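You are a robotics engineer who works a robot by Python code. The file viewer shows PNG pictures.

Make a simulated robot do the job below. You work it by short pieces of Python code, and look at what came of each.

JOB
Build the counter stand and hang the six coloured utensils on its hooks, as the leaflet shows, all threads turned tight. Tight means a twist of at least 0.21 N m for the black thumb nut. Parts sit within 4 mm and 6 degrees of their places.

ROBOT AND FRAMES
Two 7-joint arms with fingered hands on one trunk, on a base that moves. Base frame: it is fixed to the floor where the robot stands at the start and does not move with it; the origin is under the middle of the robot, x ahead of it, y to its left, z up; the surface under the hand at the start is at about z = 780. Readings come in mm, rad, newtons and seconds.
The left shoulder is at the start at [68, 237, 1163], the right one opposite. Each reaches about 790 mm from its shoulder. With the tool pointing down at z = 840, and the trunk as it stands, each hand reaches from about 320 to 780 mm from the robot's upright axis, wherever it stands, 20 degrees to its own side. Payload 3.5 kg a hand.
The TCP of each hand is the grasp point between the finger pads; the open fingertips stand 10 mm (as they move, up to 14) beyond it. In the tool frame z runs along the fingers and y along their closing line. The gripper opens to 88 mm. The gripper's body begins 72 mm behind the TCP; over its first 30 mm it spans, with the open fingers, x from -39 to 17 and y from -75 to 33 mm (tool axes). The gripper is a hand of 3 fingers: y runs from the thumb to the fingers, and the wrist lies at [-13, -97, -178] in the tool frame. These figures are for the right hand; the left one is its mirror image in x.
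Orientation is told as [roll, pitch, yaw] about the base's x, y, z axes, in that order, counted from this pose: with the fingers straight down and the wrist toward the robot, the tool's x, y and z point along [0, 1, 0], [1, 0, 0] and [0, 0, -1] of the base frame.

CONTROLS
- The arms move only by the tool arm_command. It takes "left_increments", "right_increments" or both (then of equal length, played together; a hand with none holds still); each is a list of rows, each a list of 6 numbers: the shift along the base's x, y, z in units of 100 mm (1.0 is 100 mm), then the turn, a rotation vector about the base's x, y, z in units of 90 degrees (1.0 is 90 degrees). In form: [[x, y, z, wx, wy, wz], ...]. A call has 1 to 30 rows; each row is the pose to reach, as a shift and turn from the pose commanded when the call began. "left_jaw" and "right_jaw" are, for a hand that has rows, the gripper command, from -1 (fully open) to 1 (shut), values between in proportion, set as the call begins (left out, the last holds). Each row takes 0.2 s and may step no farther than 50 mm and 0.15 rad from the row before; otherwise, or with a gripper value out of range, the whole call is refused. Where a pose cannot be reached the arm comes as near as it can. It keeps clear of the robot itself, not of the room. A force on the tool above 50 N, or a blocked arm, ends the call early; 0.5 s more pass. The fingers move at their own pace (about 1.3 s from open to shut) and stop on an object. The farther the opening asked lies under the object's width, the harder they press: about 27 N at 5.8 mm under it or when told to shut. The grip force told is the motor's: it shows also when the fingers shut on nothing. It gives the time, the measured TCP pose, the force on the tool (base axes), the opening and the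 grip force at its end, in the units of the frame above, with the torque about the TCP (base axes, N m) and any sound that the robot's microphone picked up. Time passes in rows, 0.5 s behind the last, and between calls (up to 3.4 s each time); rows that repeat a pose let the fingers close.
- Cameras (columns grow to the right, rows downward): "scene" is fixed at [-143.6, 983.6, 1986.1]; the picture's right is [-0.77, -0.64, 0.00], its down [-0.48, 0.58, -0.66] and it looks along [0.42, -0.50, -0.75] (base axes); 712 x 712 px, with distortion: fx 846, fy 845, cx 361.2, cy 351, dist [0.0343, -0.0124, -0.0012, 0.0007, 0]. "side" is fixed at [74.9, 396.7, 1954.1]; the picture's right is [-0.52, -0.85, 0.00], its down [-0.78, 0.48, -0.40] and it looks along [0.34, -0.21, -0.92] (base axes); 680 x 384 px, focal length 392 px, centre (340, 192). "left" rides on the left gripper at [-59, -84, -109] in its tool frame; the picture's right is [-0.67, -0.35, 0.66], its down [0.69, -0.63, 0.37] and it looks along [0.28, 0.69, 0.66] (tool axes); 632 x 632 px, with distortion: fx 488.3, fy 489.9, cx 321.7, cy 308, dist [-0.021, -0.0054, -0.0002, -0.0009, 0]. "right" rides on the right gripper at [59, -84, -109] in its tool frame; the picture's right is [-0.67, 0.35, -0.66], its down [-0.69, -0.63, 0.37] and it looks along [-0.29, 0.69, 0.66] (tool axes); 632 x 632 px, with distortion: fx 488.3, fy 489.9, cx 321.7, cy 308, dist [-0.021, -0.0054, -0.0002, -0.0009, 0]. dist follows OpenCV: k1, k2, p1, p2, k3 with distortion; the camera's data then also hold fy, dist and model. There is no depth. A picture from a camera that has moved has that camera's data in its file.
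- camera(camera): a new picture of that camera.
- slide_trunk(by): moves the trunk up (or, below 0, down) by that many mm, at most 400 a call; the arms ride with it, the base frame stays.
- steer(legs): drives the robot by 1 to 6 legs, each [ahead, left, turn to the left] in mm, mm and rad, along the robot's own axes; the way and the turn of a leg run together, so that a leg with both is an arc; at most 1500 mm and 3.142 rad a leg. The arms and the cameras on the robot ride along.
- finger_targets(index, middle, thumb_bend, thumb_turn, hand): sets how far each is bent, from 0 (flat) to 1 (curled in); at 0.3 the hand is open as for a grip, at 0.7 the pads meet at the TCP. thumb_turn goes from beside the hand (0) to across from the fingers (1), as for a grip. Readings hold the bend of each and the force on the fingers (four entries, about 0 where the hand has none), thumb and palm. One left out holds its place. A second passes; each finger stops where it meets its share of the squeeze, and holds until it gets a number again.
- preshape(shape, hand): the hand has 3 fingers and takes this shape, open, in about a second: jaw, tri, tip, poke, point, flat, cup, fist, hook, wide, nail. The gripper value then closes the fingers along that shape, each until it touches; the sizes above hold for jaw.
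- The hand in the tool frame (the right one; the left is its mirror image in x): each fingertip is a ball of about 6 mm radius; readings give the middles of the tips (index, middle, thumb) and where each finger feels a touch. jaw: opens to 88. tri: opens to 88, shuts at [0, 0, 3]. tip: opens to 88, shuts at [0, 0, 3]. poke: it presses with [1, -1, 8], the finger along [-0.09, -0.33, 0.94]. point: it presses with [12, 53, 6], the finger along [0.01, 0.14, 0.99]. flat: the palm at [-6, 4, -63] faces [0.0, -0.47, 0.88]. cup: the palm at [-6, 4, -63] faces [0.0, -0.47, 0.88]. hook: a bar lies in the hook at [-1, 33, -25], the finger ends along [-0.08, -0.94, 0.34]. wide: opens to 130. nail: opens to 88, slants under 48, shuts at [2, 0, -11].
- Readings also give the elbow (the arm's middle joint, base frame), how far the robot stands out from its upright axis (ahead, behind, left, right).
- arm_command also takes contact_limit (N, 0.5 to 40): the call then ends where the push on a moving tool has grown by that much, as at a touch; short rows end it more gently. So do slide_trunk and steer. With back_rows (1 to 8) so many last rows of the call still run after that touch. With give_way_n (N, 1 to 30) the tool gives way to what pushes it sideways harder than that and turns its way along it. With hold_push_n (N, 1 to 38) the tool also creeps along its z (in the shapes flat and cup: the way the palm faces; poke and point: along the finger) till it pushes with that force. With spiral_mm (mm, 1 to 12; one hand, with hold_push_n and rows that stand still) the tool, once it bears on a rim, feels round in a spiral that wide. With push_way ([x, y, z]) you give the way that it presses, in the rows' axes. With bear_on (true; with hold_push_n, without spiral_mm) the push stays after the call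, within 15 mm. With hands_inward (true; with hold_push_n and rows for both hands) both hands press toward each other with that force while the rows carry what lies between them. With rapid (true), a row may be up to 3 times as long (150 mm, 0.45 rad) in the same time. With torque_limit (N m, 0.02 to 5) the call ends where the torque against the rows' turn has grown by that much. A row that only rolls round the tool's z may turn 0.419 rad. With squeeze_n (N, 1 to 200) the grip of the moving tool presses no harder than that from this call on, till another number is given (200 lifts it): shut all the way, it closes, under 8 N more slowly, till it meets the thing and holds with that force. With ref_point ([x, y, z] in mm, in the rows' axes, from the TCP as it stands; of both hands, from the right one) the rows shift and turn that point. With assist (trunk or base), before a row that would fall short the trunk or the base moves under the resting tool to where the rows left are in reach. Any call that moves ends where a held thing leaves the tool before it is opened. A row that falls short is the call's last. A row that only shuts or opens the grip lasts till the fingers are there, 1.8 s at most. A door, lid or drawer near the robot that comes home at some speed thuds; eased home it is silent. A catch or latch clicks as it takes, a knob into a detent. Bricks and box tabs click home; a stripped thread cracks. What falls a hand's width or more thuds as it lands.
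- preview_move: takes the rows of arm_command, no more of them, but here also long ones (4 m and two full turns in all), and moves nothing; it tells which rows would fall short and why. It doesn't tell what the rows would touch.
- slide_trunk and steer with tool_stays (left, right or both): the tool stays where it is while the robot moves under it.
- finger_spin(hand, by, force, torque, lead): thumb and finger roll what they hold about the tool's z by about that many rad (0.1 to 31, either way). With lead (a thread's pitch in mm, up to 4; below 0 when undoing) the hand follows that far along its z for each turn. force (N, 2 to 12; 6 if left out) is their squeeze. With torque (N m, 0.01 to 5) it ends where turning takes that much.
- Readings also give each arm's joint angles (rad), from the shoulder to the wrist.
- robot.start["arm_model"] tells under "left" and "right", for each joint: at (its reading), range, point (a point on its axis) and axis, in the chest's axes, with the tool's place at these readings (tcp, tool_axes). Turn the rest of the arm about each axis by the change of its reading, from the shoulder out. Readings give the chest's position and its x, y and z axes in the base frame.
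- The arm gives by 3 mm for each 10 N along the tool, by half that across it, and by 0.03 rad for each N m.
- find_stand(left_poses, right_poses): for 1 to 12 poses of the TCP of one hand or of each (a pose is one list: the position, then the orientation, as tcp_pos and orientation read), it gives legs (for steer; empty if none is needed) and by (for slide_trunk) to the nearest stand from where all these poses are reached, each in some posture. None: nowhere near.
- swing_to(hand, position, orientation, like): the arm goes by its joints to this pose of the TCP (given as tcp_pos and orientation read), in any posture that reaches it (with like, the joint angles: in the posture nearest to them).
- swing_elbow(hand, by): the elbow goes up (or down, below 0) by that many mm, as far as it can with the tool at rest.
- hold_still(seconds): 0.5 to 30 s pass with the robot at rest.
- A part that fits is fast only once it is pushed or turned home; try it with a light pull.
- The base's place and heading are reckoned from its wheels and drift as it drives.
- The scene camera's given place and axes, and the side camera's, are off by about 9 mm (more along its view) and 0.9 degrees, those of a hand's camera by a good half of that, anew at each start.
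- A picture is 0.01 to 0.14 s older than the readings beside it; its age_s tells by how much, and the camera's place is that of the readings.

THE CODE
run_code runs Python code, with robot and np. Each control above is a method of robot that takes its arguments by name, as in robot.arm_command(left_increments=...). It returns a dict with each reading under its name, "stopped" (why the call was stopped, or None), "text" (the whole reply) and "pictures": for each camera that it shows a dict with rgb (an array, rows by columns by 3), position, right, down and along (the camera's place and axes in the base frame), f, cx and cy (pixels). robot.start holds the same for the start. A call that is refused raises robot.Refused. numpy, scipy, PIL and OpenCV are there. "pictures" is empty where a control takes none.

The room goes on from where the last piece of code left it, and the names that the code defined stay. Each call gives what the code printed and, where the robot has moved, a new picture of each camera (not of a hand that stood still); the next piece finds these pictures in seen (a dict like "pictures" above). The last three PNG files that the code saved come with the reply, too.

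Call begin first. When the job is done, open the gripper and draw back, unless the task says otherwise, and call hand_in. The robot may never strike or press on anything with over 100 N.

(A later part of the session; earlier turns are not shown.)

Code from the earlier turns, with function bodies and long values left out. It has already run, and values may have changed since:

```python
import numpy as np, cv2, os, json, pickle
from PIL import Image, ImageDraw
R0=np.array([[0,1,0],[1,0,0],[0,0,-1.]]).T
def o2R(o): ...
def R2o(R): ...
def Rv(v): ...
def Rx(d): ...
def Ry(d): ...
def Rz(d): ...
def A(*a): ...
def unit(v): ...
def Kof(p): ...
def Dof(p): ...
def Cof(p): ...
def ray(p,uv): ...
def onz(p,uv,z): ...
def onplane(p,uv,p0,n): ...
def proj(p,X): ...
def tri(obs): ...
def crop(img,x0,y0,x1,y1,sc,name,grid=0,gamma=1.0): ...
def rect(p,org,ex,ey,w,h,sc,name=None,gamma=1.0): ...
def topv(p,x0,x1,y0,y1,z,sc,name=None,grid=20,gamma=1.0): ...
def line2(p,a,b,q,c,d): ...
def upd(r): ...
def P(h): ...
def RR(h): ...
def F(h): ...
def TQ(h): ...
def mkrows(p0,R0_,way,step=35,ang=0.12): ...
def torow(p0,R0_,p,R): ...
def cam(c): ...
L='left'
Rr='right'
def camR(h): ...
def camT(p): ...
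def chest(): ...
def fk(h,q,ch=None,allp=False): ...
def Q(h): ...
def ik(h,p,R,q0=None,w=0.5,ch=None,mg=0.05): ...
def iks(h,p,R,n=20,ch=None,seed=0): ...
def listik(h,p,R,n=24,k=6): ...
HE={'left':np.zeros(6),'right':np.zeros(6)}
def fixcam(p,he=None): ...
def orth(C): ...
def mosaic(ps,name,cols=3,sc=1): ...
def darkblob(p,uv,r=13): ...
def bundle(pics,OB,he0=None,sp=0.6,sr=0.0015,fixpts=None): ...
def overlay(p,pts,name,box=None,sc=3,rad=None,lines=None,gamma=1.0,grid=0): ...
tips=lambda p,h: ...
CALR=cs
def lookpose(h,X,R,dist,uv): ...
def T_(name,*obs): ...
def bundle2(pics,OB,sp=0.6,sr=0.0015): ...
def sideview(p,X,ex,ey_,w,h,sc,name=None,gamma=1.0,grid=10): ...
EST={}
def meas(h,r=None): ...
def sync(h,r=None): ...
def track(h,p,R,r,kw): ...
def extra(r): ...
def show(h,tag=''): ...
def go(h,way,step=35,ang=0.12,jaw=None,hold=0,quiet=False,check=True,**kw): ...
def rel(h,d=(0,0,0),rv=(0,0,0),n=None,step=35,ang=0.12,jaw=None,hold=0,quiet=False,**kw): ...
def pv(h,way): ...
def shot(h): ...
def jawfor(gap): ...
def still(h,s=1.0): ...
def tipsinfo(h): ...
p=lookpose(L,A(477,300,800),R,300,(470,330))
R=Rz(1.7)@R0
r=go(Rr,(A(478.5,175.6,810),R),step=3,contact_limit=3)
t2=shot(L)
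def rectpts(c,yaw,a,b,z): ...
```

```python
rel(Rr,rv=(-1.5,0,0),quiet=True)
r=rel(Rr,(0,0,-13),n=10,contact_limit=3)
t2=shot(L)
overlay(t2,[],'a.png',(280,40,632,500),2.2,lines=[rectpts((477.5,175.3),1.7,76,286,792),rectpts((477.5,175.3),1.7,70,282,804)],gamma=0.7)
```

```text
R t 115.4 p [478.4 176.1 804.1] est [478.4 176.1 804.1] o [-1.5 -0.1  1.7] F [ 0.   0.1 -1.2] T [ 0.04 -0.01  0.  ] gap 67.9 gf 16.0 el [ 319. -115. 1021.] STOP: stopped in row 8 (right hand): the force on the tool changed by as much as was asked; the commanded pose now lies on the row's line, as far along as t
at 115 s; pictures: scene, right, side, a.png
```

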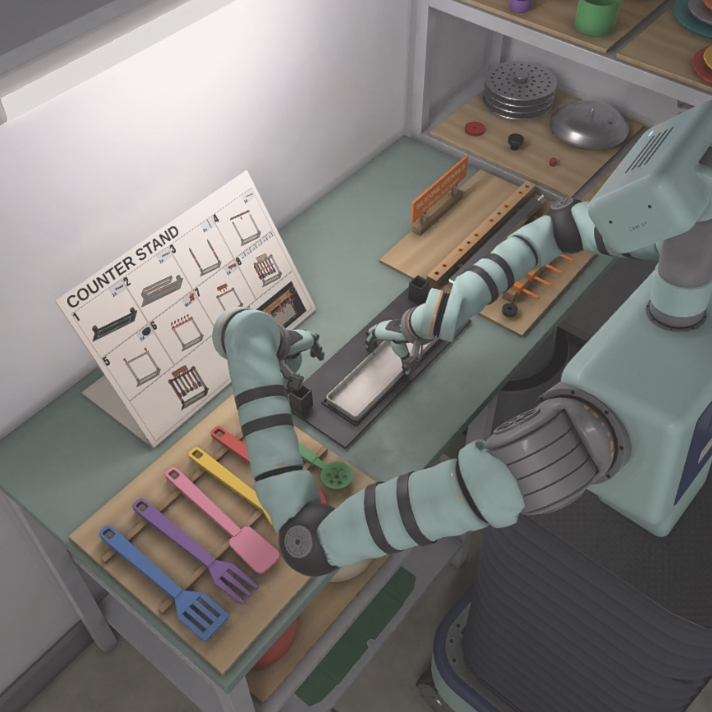

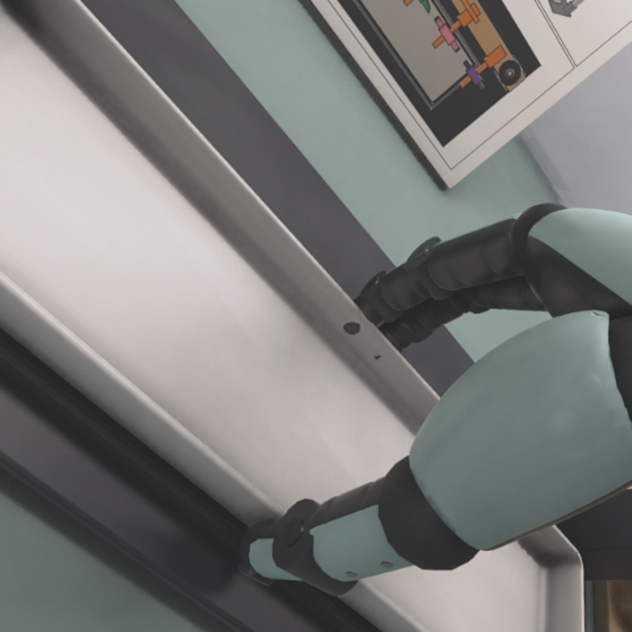

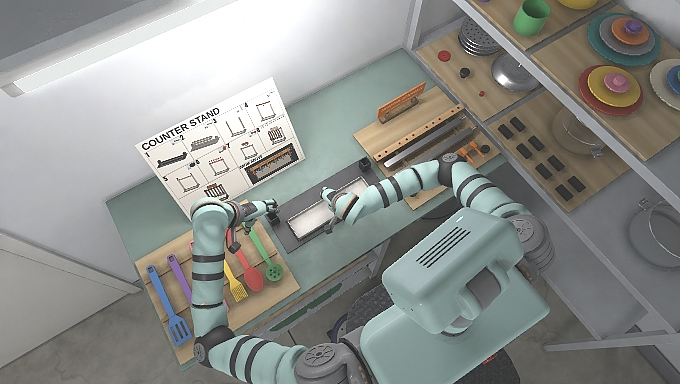

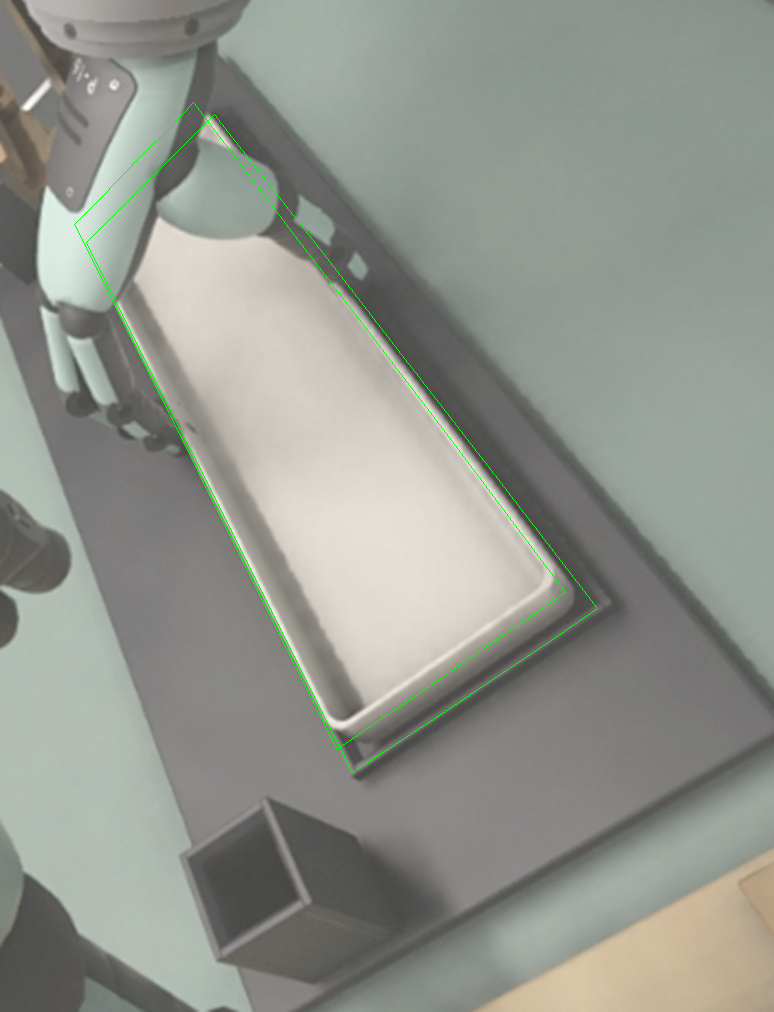

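```python
rel(Rr,(0,0,0.8),jaw=jawfor(82),hold=4); rel(Rr,(0,0,60),n=4,quiet=True)
R=Rz(40)@Ry(20)@R0
p=lookpose(Rr,A(477,175,800),R,370,(190,300))
go(Rr,(p,R),jaw=-1,hold=2); t1=shot(Rr); t2=shot(L)
a=topv(t1,410,560,0,350,805,3.8,None,grid=20,gamma=0.7); b=topv(t2,410,560,0,350,805,3.8,None,grid=20,gamma=0.7)
mosaic([a,b],'a.png',1)
```

```text
R t 117.4 p [478.2 176.1 804.2] est [478.4 176.1 804.7] o [-1.5  0.   1.7] F [ 0.2  0.2 -0.6] T [ 0.01 -0.01  0.  ] gap 79.8 gf 0.1 el [ 321. -116. 1020.] 
 R t 120.7 p [ 445.2  113.3 1033.9] est [ 444.9  114.3 1033.9] o [ 0.2 19.9 40.2] F [-0.4  0.2  0. ] T [ 0.   -0.02  0.  ] gap 84.6 gf 0.1 el [ 338. -183. 1166.]
at 121 s; pictures: scene, right, side, a.png
```

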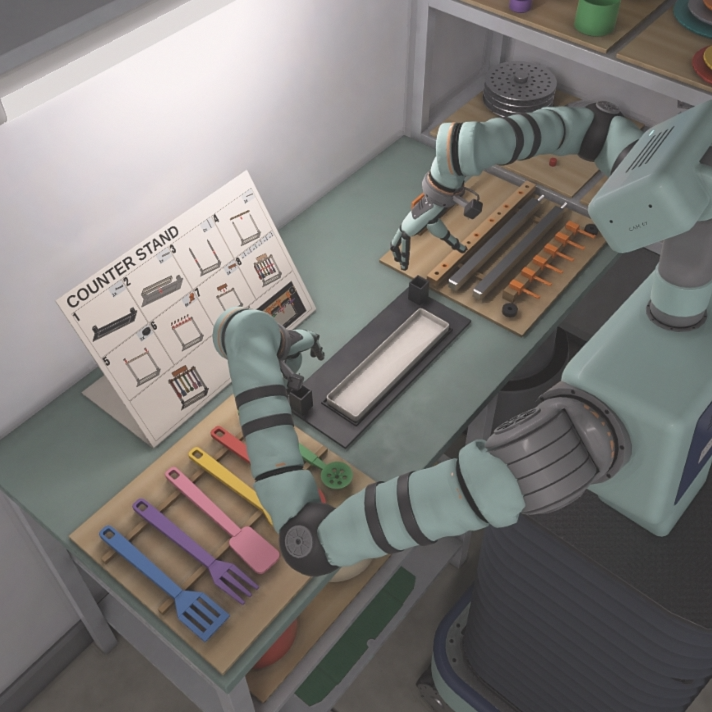

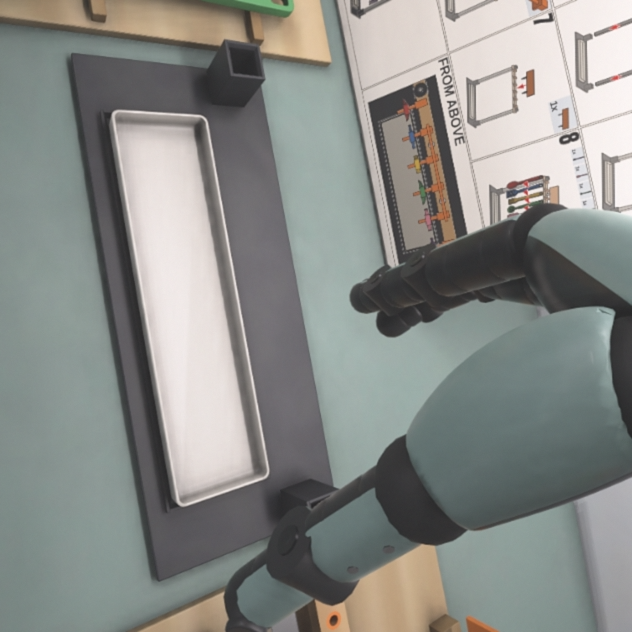

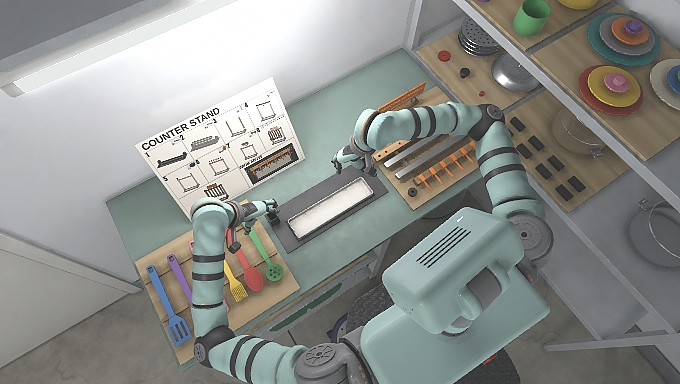

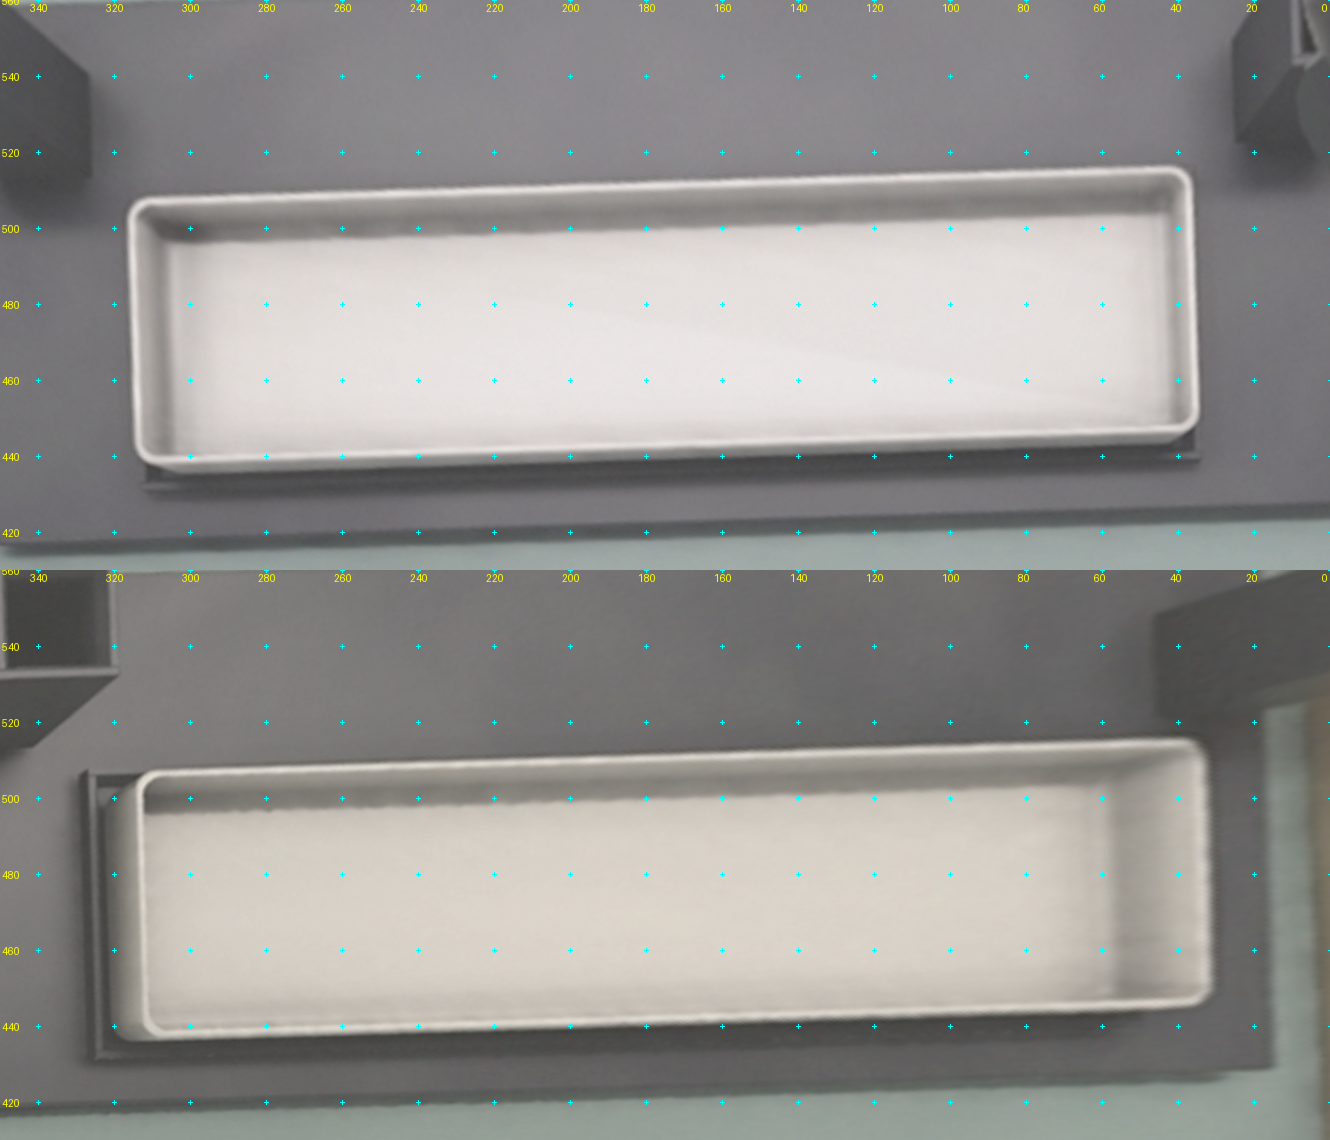

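```python
go(L,(A(480,450,1000),Rz(-60)@R0),quiet=True)
PP=[]
for X,R,d,uv in [(A(470,-120,810),Rz(30)@Ry(20)@R0,280,(190,330)),(A(480,-340,810),Rz(-15)@Ry(20)@R0,290,(140,400)),(A(400,-320,810),Rz(-15)@Ry(25)@R0,260,(140,400)),(A(390,-110,810),Rz(10)@Ry(25)@R0,240,(170,350))]:
    p=lookpose(Rr,X,R,d,uv); q,e=ik(Rr,p,R); print(p.round(),fk(Rr,q,allp=True)[2][[3,5]].round(),pv(Rr,(p,R))[:60])
```

```text
[ 459. -153.  960.] [[ 192. -326. 1147.]
 [ 439. -179. 1160.]] every row is in reach
right fingertips at the last pose, as 
[ 492. -359.  976.] [[ 174. -335. 1163.]
 [ 460. -364. 1176.]] every row is in reach
right fingertips at the last pose, as 
[ 425. -348.  944.] [[ 122. -351. 1156.]
 [ 409. -357. 1146.]] every row is in reach
right fingertips at the last pose, as 
[ 401. -138.  924.] [[ 171. -336. 1154.]
 [ 390. -152. 1126.]] every row is in reach
right fingertips at the last pose, as
at 122 s; pictures: scene, left, side
```

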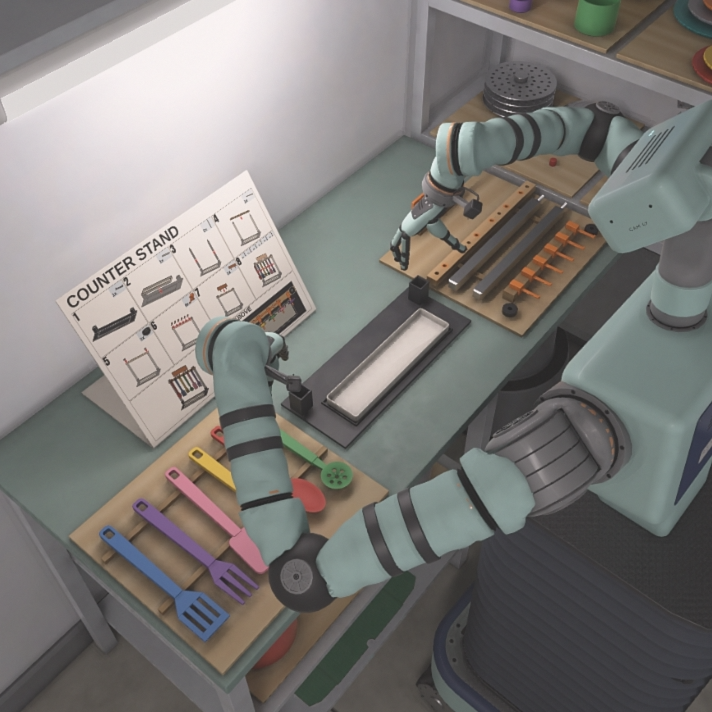

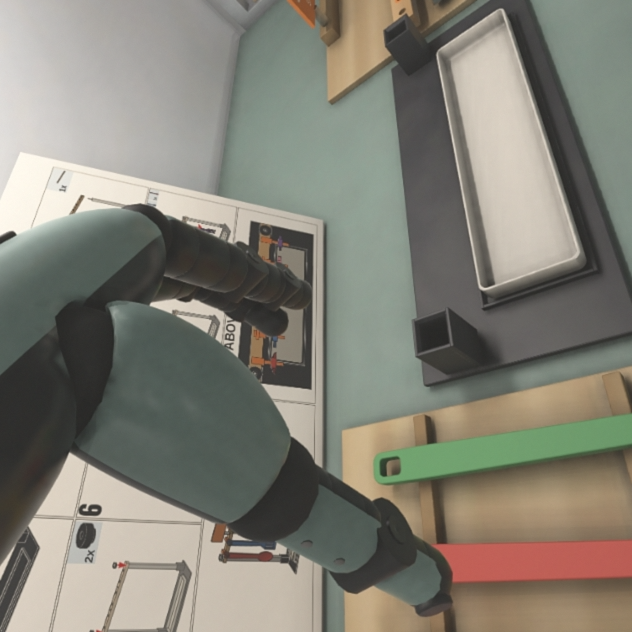

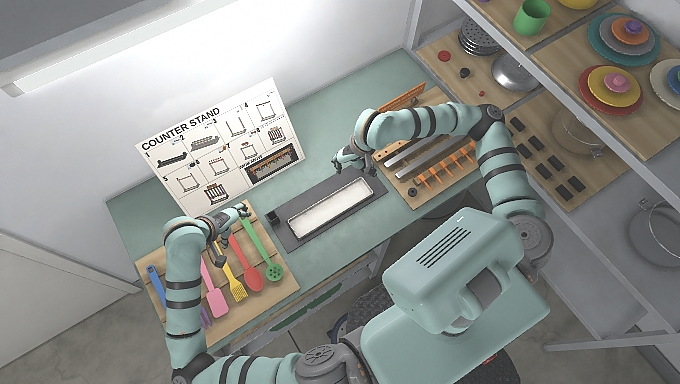

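```python
import glob
fs=sorted(glob.glob('pics/*_left.json')); 
def loadpic(f):
    j=json.load(open(f)); j={k:(np.array(v) if isinstance(v,list) else v) for k,v in j.items()}; j['rgb']=np.array(Image.open(f[:-5]+'.png').convert('RGB')); return j
for f in fs[-9:]:
    j=json.load(open(f)); print(f,j.get('position'), list(j.keys()) if f==fs[-1] else '')
```

```text
pics/151_left.json [416.2, 456.8, 1052.4] 
pics/152_left.json [416.2, 456.8, 1052.4] 
pics/155_left.json [416.2, 456.7, 1052.5] 
pics/156_left.json [416.2, 456.7, 1052.5] 
pics/159_left.json [416.5, 456.8, 1052.4] 
pics/160_left.json [416.5, 456.8, 1052.4] 
pics/166_left.json [416.4, 456.5, 1052.4] 
pics/167_left.json [416.4, 456.5, 1052.4] 
pics/174_left.json [386.4, 493.6, 1108.0] ['position', 'right', 'down', 'along', 'f', 'cx', 'cy', 'fy', 'dist', 'model', 'age_s']
at 122 s; pictures: none, as the robot has not moved
```

```python
sel={}
for f in fs:
    j=json.load(open(f)); sel.setdefault(tuple(np.round(np.array(j['position'])/15)),f)
for k,f in sel.items(): print(f,json.load(open(f))['position'])
```

```text
pics/000_left.json [421.5, 181.4, 1193.5]
pics/007_left.json [484.6, 424.0, 1100.1]
pics/010_left.json [485.5, 299.6, 1101.3]
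pics/013_left.json [484.5, 178.7, 1099.3]
pics/017_left.json [547.0, 246.8, 1015.2]
pics/022_left.json [395.0, 387.2, 1157.7]
pics/093_left.json [365.4, 502.7, 1168.0]
pics/098_left.json [490.5, 403.2, 1111.7]
pics/101_left.json [521.5, 541.1, 1067.2]
pics/104_left.json [426.4, 470.8, 963.2]
pics/107_left.json [492.4, 261.4, 1074.5]
pics/110_left.json [495.0, 470.0, 1147.6]
pics/117_left.json [488.0, 359.8, 1054.8]
pics/124_left.json [529.7, 185.5, 1049.4]
pics/129_left.json [481.8, 359.2, 1095.7]
pics/151_left.json [416.2, 456.8, 1052.4]
pics/174_left.json [386.4, 493.6, 1108.0]
at 122 s; pictures: none, as the robot has not moved
```

```python
a,b,c=[loadpic('pics/%d_left.json'%i) for i in (117,124,129)]
T_('rail/post junction under',(a,(243,360)),(b,(63,134)),(c,(115,143)))
T_('post foot',(a,(374,497)),(b,(254,288)),(c,(272,268)))
T_('board corner upper',(a,(238,334)),(b,(42,99)),(c,(103,112)))
for y in (-410,-420,-430):
    print(y,onplane(a,(452,140),A(0,y,0),A(0,1,0)),onplane(a,(440,125),A(0,y,0),A(0,1,0)),onplane(a,(200,150),A(0,y,0),A(0,1,0)))
topv(CALR[6],280,700,-520,-200,805,2.5,'a.png',grid=20,gamma=0.7)
```

```text
rail/post junction under [ 910.8 -473.9 1117.1] [2.2, 4.6, 1.3]
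post foot [ 896.8 -414.7  785.6] [3.8, 8.7, 3.8]
board corner upper [ 862.3 -435.  1152.5] [1.9, 1.8, 1.2]
-410 [ 392.428 -410.    1109.478] [ 389.1   -410.    1137.371] [ 669.082 -410.    1398.459]
-420 [ 391.186 -420.    1110.189] [ 387.815 -420.    1138.444] [ 671.435 -420.    1402.923]
-430 [ 389.945 -430.    1110.899] [ 386.53  -430.    1139.516] [ 673.787 -430.    1407.388]
at 122 s; pictures: a.png
```

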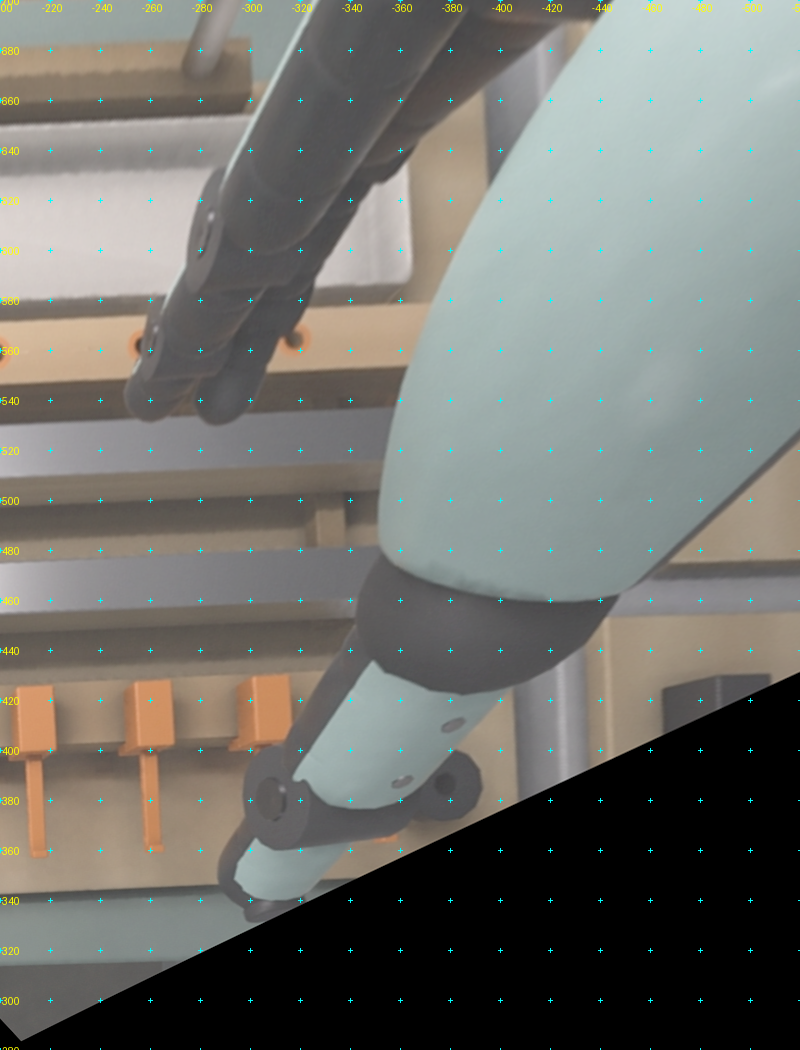

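```python
PP=[]
for X,R,d,uv in [(A(470,-120,810),Rz(30)@Ry(20)@R0,280,(190,330)),(A(480,-360,810),Rz(-35)@Ry(10)@R0,310,(170,410)),(A(400,-340,810),Rz(-35)@Ry(15)@R0,280,(150,420)),(A(390,-110,810),Rz(10)@Ry(25)@R0,240,(170,350))]:
    p=lookpose(Rr,X,R,d,uv); q,e=ik(Rr,p,R); pts=fk(Rr,q,allp=True)[2][[3,5]].round(); print(p.round(),pts)
    if pts[1,1]<-325: print('skip'); continue
    go(Rr,(p,R),hold=2); PP.append(shot(Rr))
mosaic(PP,'a.png',2)
```

```text
[ 459. -153.  960.] [[ 192. -326. 1147.]
 [ 439. -179. 1160.]]
 R t 125.0 p [ 458.2 -152.3  960.6] est [ 458.6 -153.   960. ] o [ 0.1 20.  30.3] F [0.1 0.5 0.7] T [0.02 0.02 0.  ] gap 84.6 gf 0.0 el [ 192. -326. 1141.] 
[ 464. -343.  991.] [[ 119. -350. 1203.]
 [ 404. -317. 1183.]]
 R t 127.5 p [ 464.1 -345.2  989.9] est [ 464.1 -343.9  990.4] o [  0.2  10.2 -34.9] F [-0.5  0.  -0.6] T [-0.01  0.    0.  ] gap 84.6 gf 0.0 el [ 119. -351. 1214.] 
[ 403. -350.  966.] [[  86. -344. 1256.]
 [ 357. -333. 1163.]]
skip
[ 401. -138.  924.] [[ 171. -337. 1147.]
 [ 390. -152. 1126.]]
 R t 129.6 p [ 400.3 -138.5  924. ] est [ 400.5 -137.8  924. ] o [-0.1 25.   9.9] F [-0.7  0.5  0.5] T [ 0.   -0.02  0.02] gap 84.6 gf 0.1 el [ 168. -334. 1144.]
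at 130 s; pictures: scene, right, side, a.png
```

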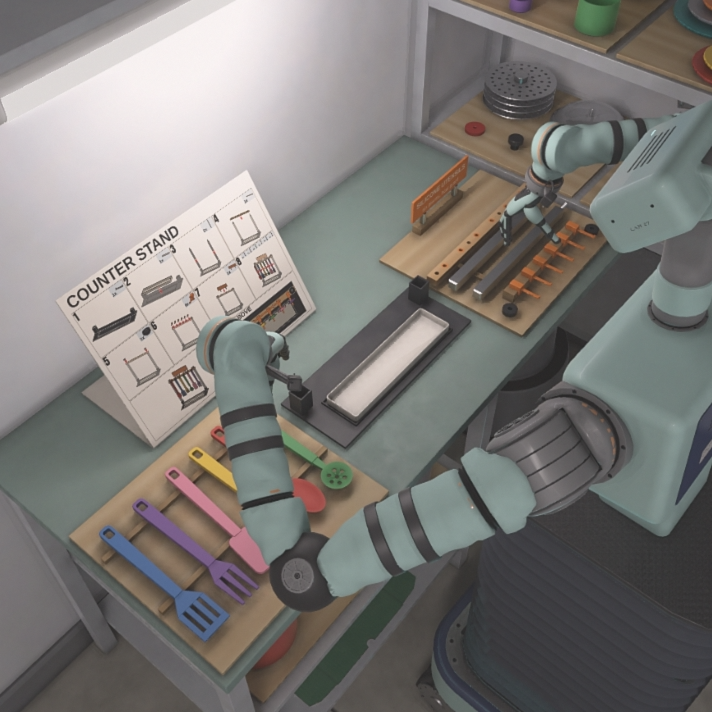

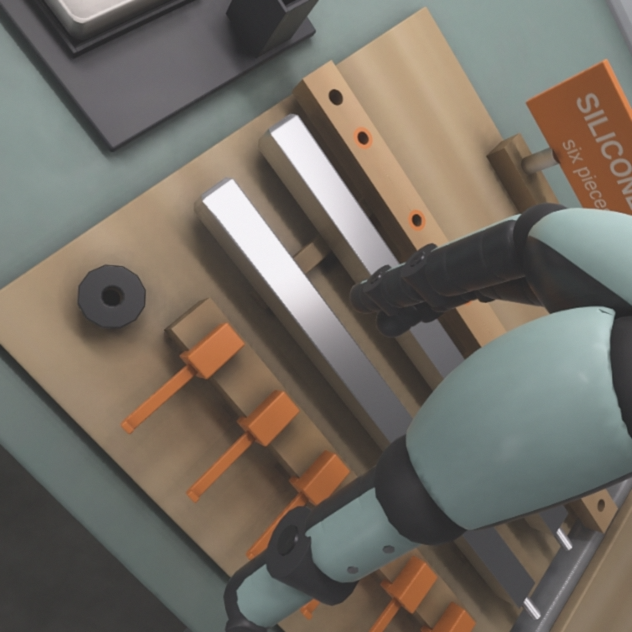

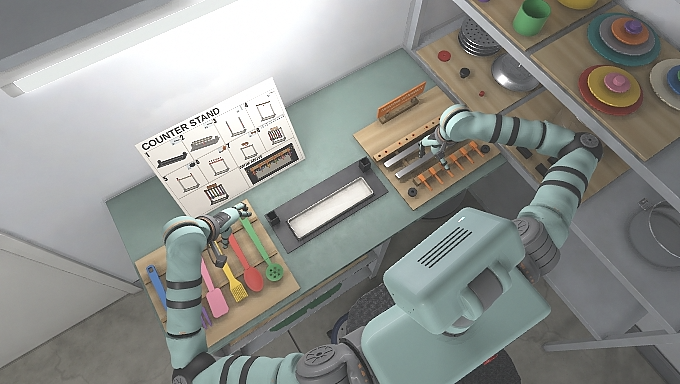

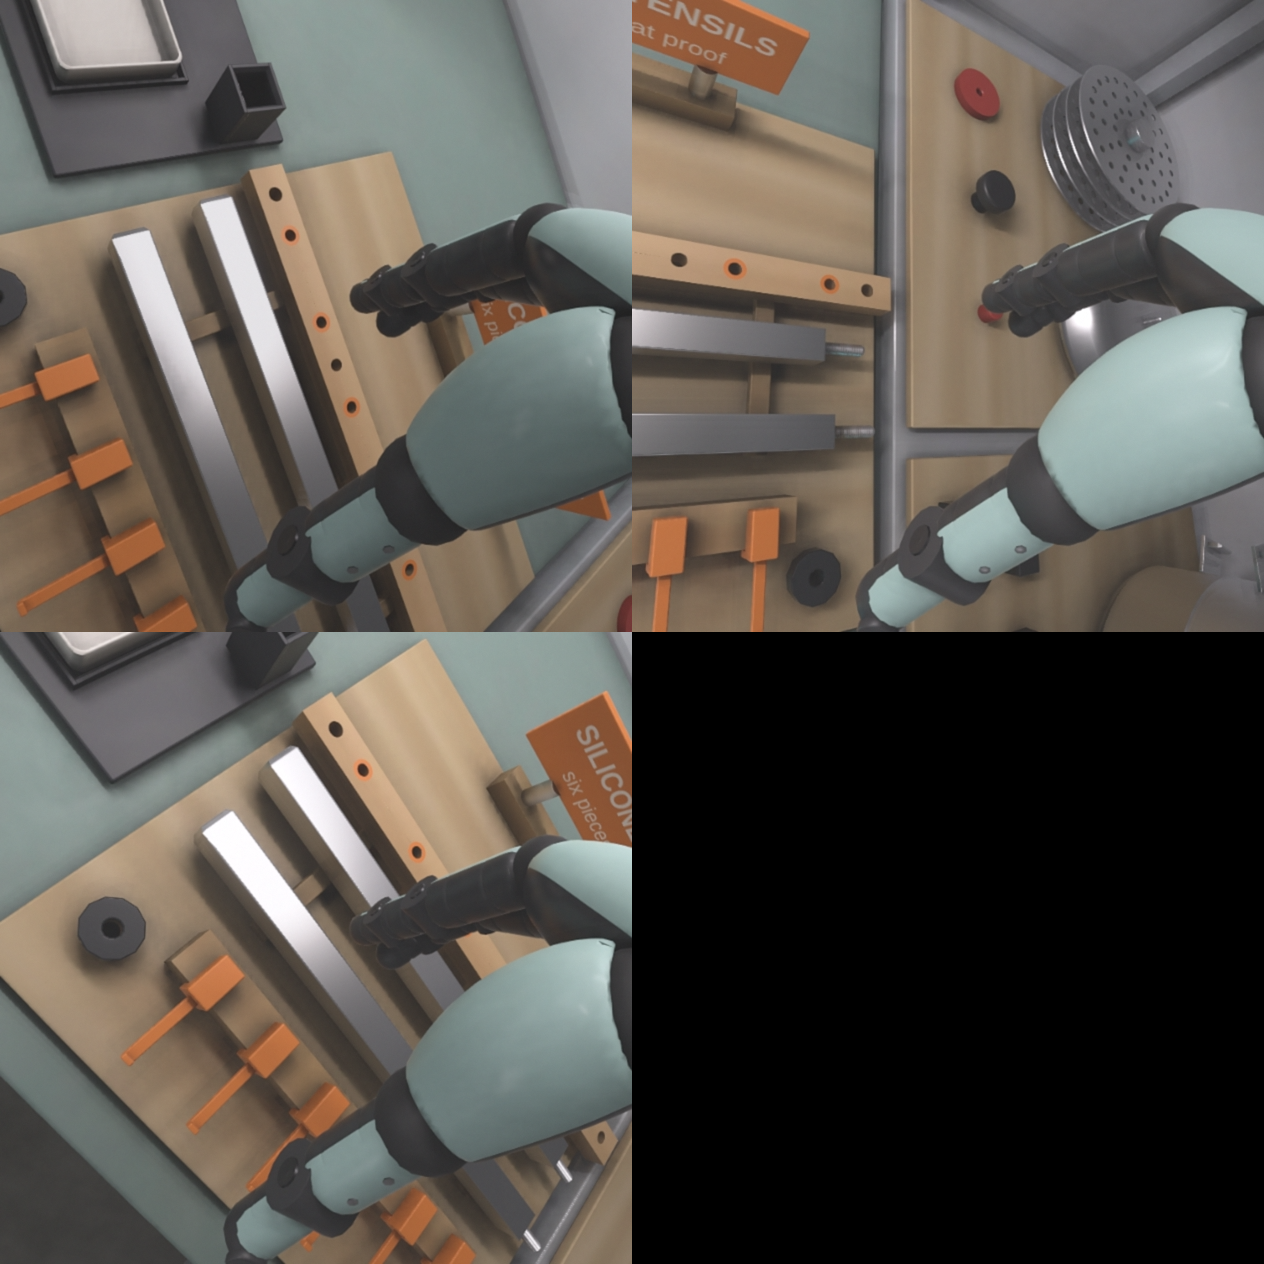

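```python
for p in CALR: fixcam(p,HE[Rr])
T_('post1 top corner +x',(PP[0],(231,199)),(PP[2],(297,116)),(CALR[6],(107,57)),(CALR[2],(112,115)),(CALR[3],(202,161)))
T_('post1 top corner -x',(PP[0],(200,206)),(PP[2],(270,132)),(CALR[6],(81,73)),(CALR[2],(73,114)),(CALR[3],(175,142)))
T_('post2 top corner +x',(PP[0],(148,231)),(PP[2],(234,180)),(CALR[6],(44,122)),(CALR[3],(118,111)))
T_('post2 top corner -x',(PP[0],(113,239)),(PP[2],(202,199)),(CALR[6],(14,141)))
T_('stud2 tip',(PP[1],(242,433)),(PP[2],(538,616)))
T_('stud1 tip',(PP[1],(231,351)),(PP[2],(570,547)))
a=topv(PP[0],430,580,-230,-30,818,3.5,None,grid=10,gamma=0.8); b=topv(PP[1],430,580,-430,-230,818,3.5,None,grid=10,gamma=0.8)
c=topv(CALR[2],430,580,-230,-30,818,3.5,None,grid=10,gamma=0.8); d=topv(CALR[6],430,580,-430,-230,818,3.5,None,grid=10,gamma=0.8)
mosaic([a,b,c,d],'a.png',2)
```

```text
post1 top corner +x [515.  -52.5 816.8] [1.5, 1.4, 1.0, 2.1, 0.7]
post1 top corner -x [496.7 -52.5 814.8] [2.5, 1.6, 1.6, 0.9, 0.4]
post2 top corner +x [463.2 -62.  816. ] [0.3, 0.8, 1.4, 1.6]
post2 top corner -x [444.9 -61.8 814.3] [1.1, 0.9, 1.1]
stud2 tip [ 468.  -407.6  809.5] [1.5, 1.5]
stud1 tip [ 519.9 -397.2  809.7] [0.6, 0.6]
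at 130 s; pictures: a.png
```

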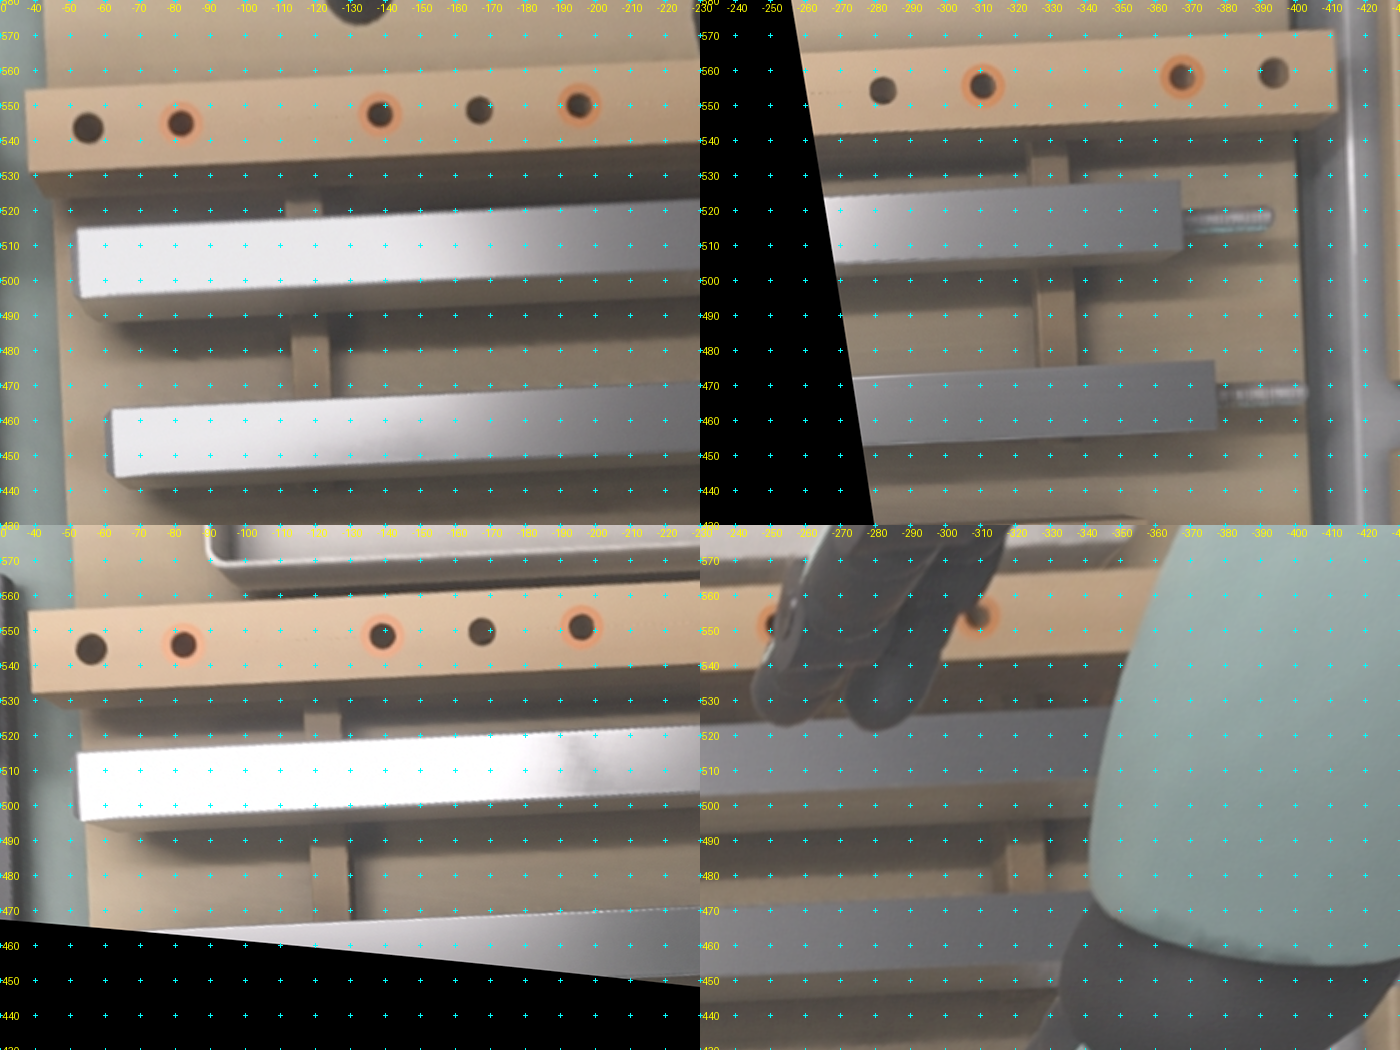

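```python
T_('hook1 rear top L',(PP[0],(90,355)),(PP[2],(226,323)),(CALR[6],(60,258)))
T_('hook1 rear top R',(PP[0],(99,377)),(PP[2],(243,342)),(CALR[6],(83,278)))
T_('hook1 tip',(PP[2],(127,428)))  if 0 else None
Rpick=Rz(2.45)@Rx(30)@R0
Rput=Rz(91.7)@Rx(-60)@R0
def plan(h,way,q0=None,ch=None):
    p0,R0_=EST[h]; q=Q(h) if q0 is None else q0; w=[];Rc=R0_
    for p,R in way:
        Rc=Rc if R is None else R; w.append((np.array(p,float),Rc))
    pc,Rc=p0,R0_
    for p,R in w:
        for a,B in mkrows(pc,Rc,[(p,R)],40,0.15): q,e=ik(h,a,B,q,w=2,ch=ch)
        pts=fk(h,q,ch,allp=True)[2]; print(p.round(),q.round(2),'err %.1f'%e,'el',pts[3].round(),'wr',pts[5].round()); pc,Rc=p,R
way=[(A(461,-228,880),Rpick),(A(461,-228,810),Rpick),(A(461,-228,900),Rpick),(A(470,-60,1040),Rpick),(A(500,100,1040),Rz(45)@Rx(-15)@R0),(A(533,348,1030),Rput),(A(533,348,955),Rput)]
plan(Rr,way); print(pv(Rr,way))
```

```text
hook1 rear top L [ 416.9 -115.5  818.4] [1.5, 0.7, 1.3]
hook1 rear top R [ 418.1 -128.1  815.6] [0.9, 0.7, 0.8]
[ 461. -228.  880.] [ 0.13  1.29 -0.16  1.63  2.02 -0.88  0.26] err 0.0 el [  85. -345. 1075.] wr [ 368. -332. 1028.]
[ 461. -228.  810.] [ 0.15  1.13 -0.22  1.5   1.96 -0.86  0.11] err 0.0 el [  90. -326. 1028.] wr [ 368. -332.  958.]
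[ 461. -228.  900.] [ 0.12  1.34 -0.14  1.66  2.05 -0.89  0.29] err 0.0 el [  84. -349. 1088.] wr [ 368. -332. 1048.]
[ 470.  -60. 1040.] [ 0.64  1.44 -0.37  2.11  1.72 -1.08  1.24] err 0.0 el [ 156. -342. 1146.] wr [ 377. -164. 1188.]
[ 500.  100. 1040.] [ 1.3   0.87 -0.87  2.02  1.52 -1.69  0.97] err 0.0 el [ 322. -208. 1137.] wr [ 408.   55. 1215.]
[ 533.  348. 1030.] [ 1.47  0.32 -1.21  1.64  0.67 -1.1   0.21] err 0.0 el [ 361.  -39. 1117.] wr [ 388.  247. 1130.]
[533. 348. 955.] [ 1.33  0.27 -1.28  1.56  0.45 -0.99  0.24] err 0.0 el [ 348.  -37. 1071.] wr [ 388.  247. 1055.]
every row is in reach
right fingertips at the last pose, as now bent (base frame): [[532.0, 396.0, 948.0], [539.0, 398.0, 960.0], [535.0, 297.0, 953.0]]
at 130 s; pictures: scene, side
```

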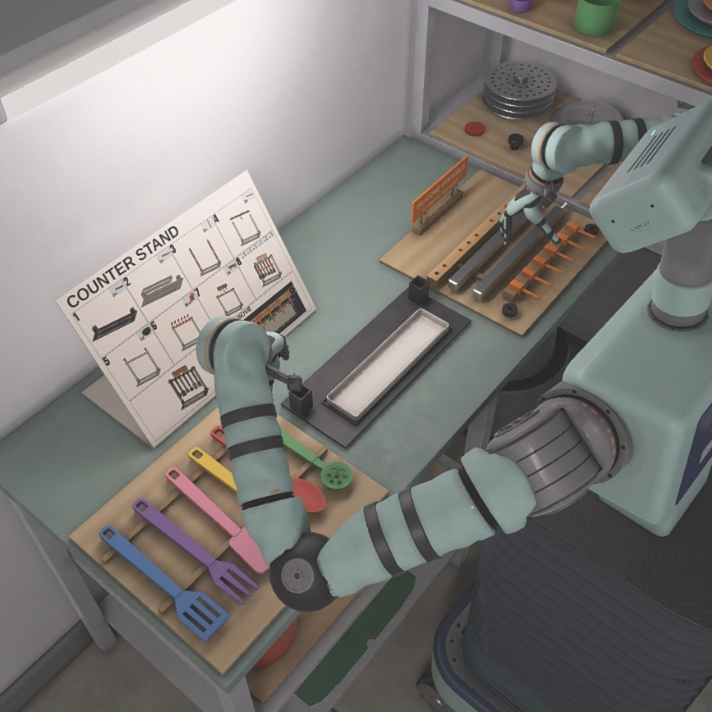

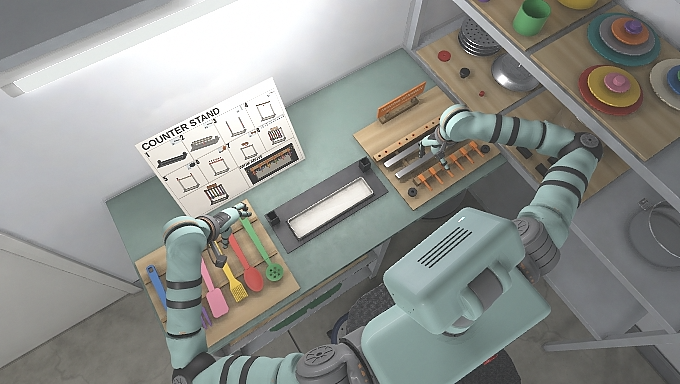

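```python
R=Rz(-88)@Ry(-28)@R0
p=lookpose(L,A(460,-228,815),R,400,(480,250)); print(p)
go(L,[(A(500,300,1000),R),(p,R)],quiet=True); show(L)
go(Rr,[(A(440,-190,900),Rpick),(A(461,-228,870),Rpick),(A(461,-228,835),Rpick)],jaw=jawfor(29),hold=2); tipsinfo(Rr)
r=go(Rr,(A(461,-228,810.5),Rpick),step=3,contact_limit=3)
t2=shot(L)
sideview(t2,A(461,-228,820),[-1,0,0],[0,0,-1],160,120,7,'a.png',gamma=0.7)
```

```text
[518.245  18.495 919.88 ]
 L t 133.1 p [517.4  18.1 919.5] est [518.   18.4 919.8] o [ -0.1 -28.1 -88.1] F [ 0.   0.8 -0.2] T [-0.02  0.03  0.  ] gap 87.7 gf 0.0 el [310. 380. 997.] 
 R t 135.4 p [ 462.9 -228.   832.5] est [ 461.5 -228.   834.4] o [30.   0.   2.6] F [-0.1  0.3  0. ] T [-0.01  0.01 -0.02] gap 28.0 gf 0.0 el [  86. -336. 1052.] 
   tips [[5.5, 20.9, 4.2], [-9.3, 21.4, 2.4], [-0.3, -22.3, 3.0]] ff [0.1, 0.0, 0.0, 0.0, 0.0, 0.0] bend [0.56, 0.57, 0.58, 1.0]
 R t 137.5 p [ 460.6 -228.2  810.6] est [ 460.9 -228.   810.5] o [29.9  0.   2.6] F [-1.  -0.8  0.8] T [ 0.02 -0.05 -0.02] gap 28.1 gf 0.0 el [  90. -332. 1039.]
at 138 s; pictures: scene, right, left, side, a.png
```

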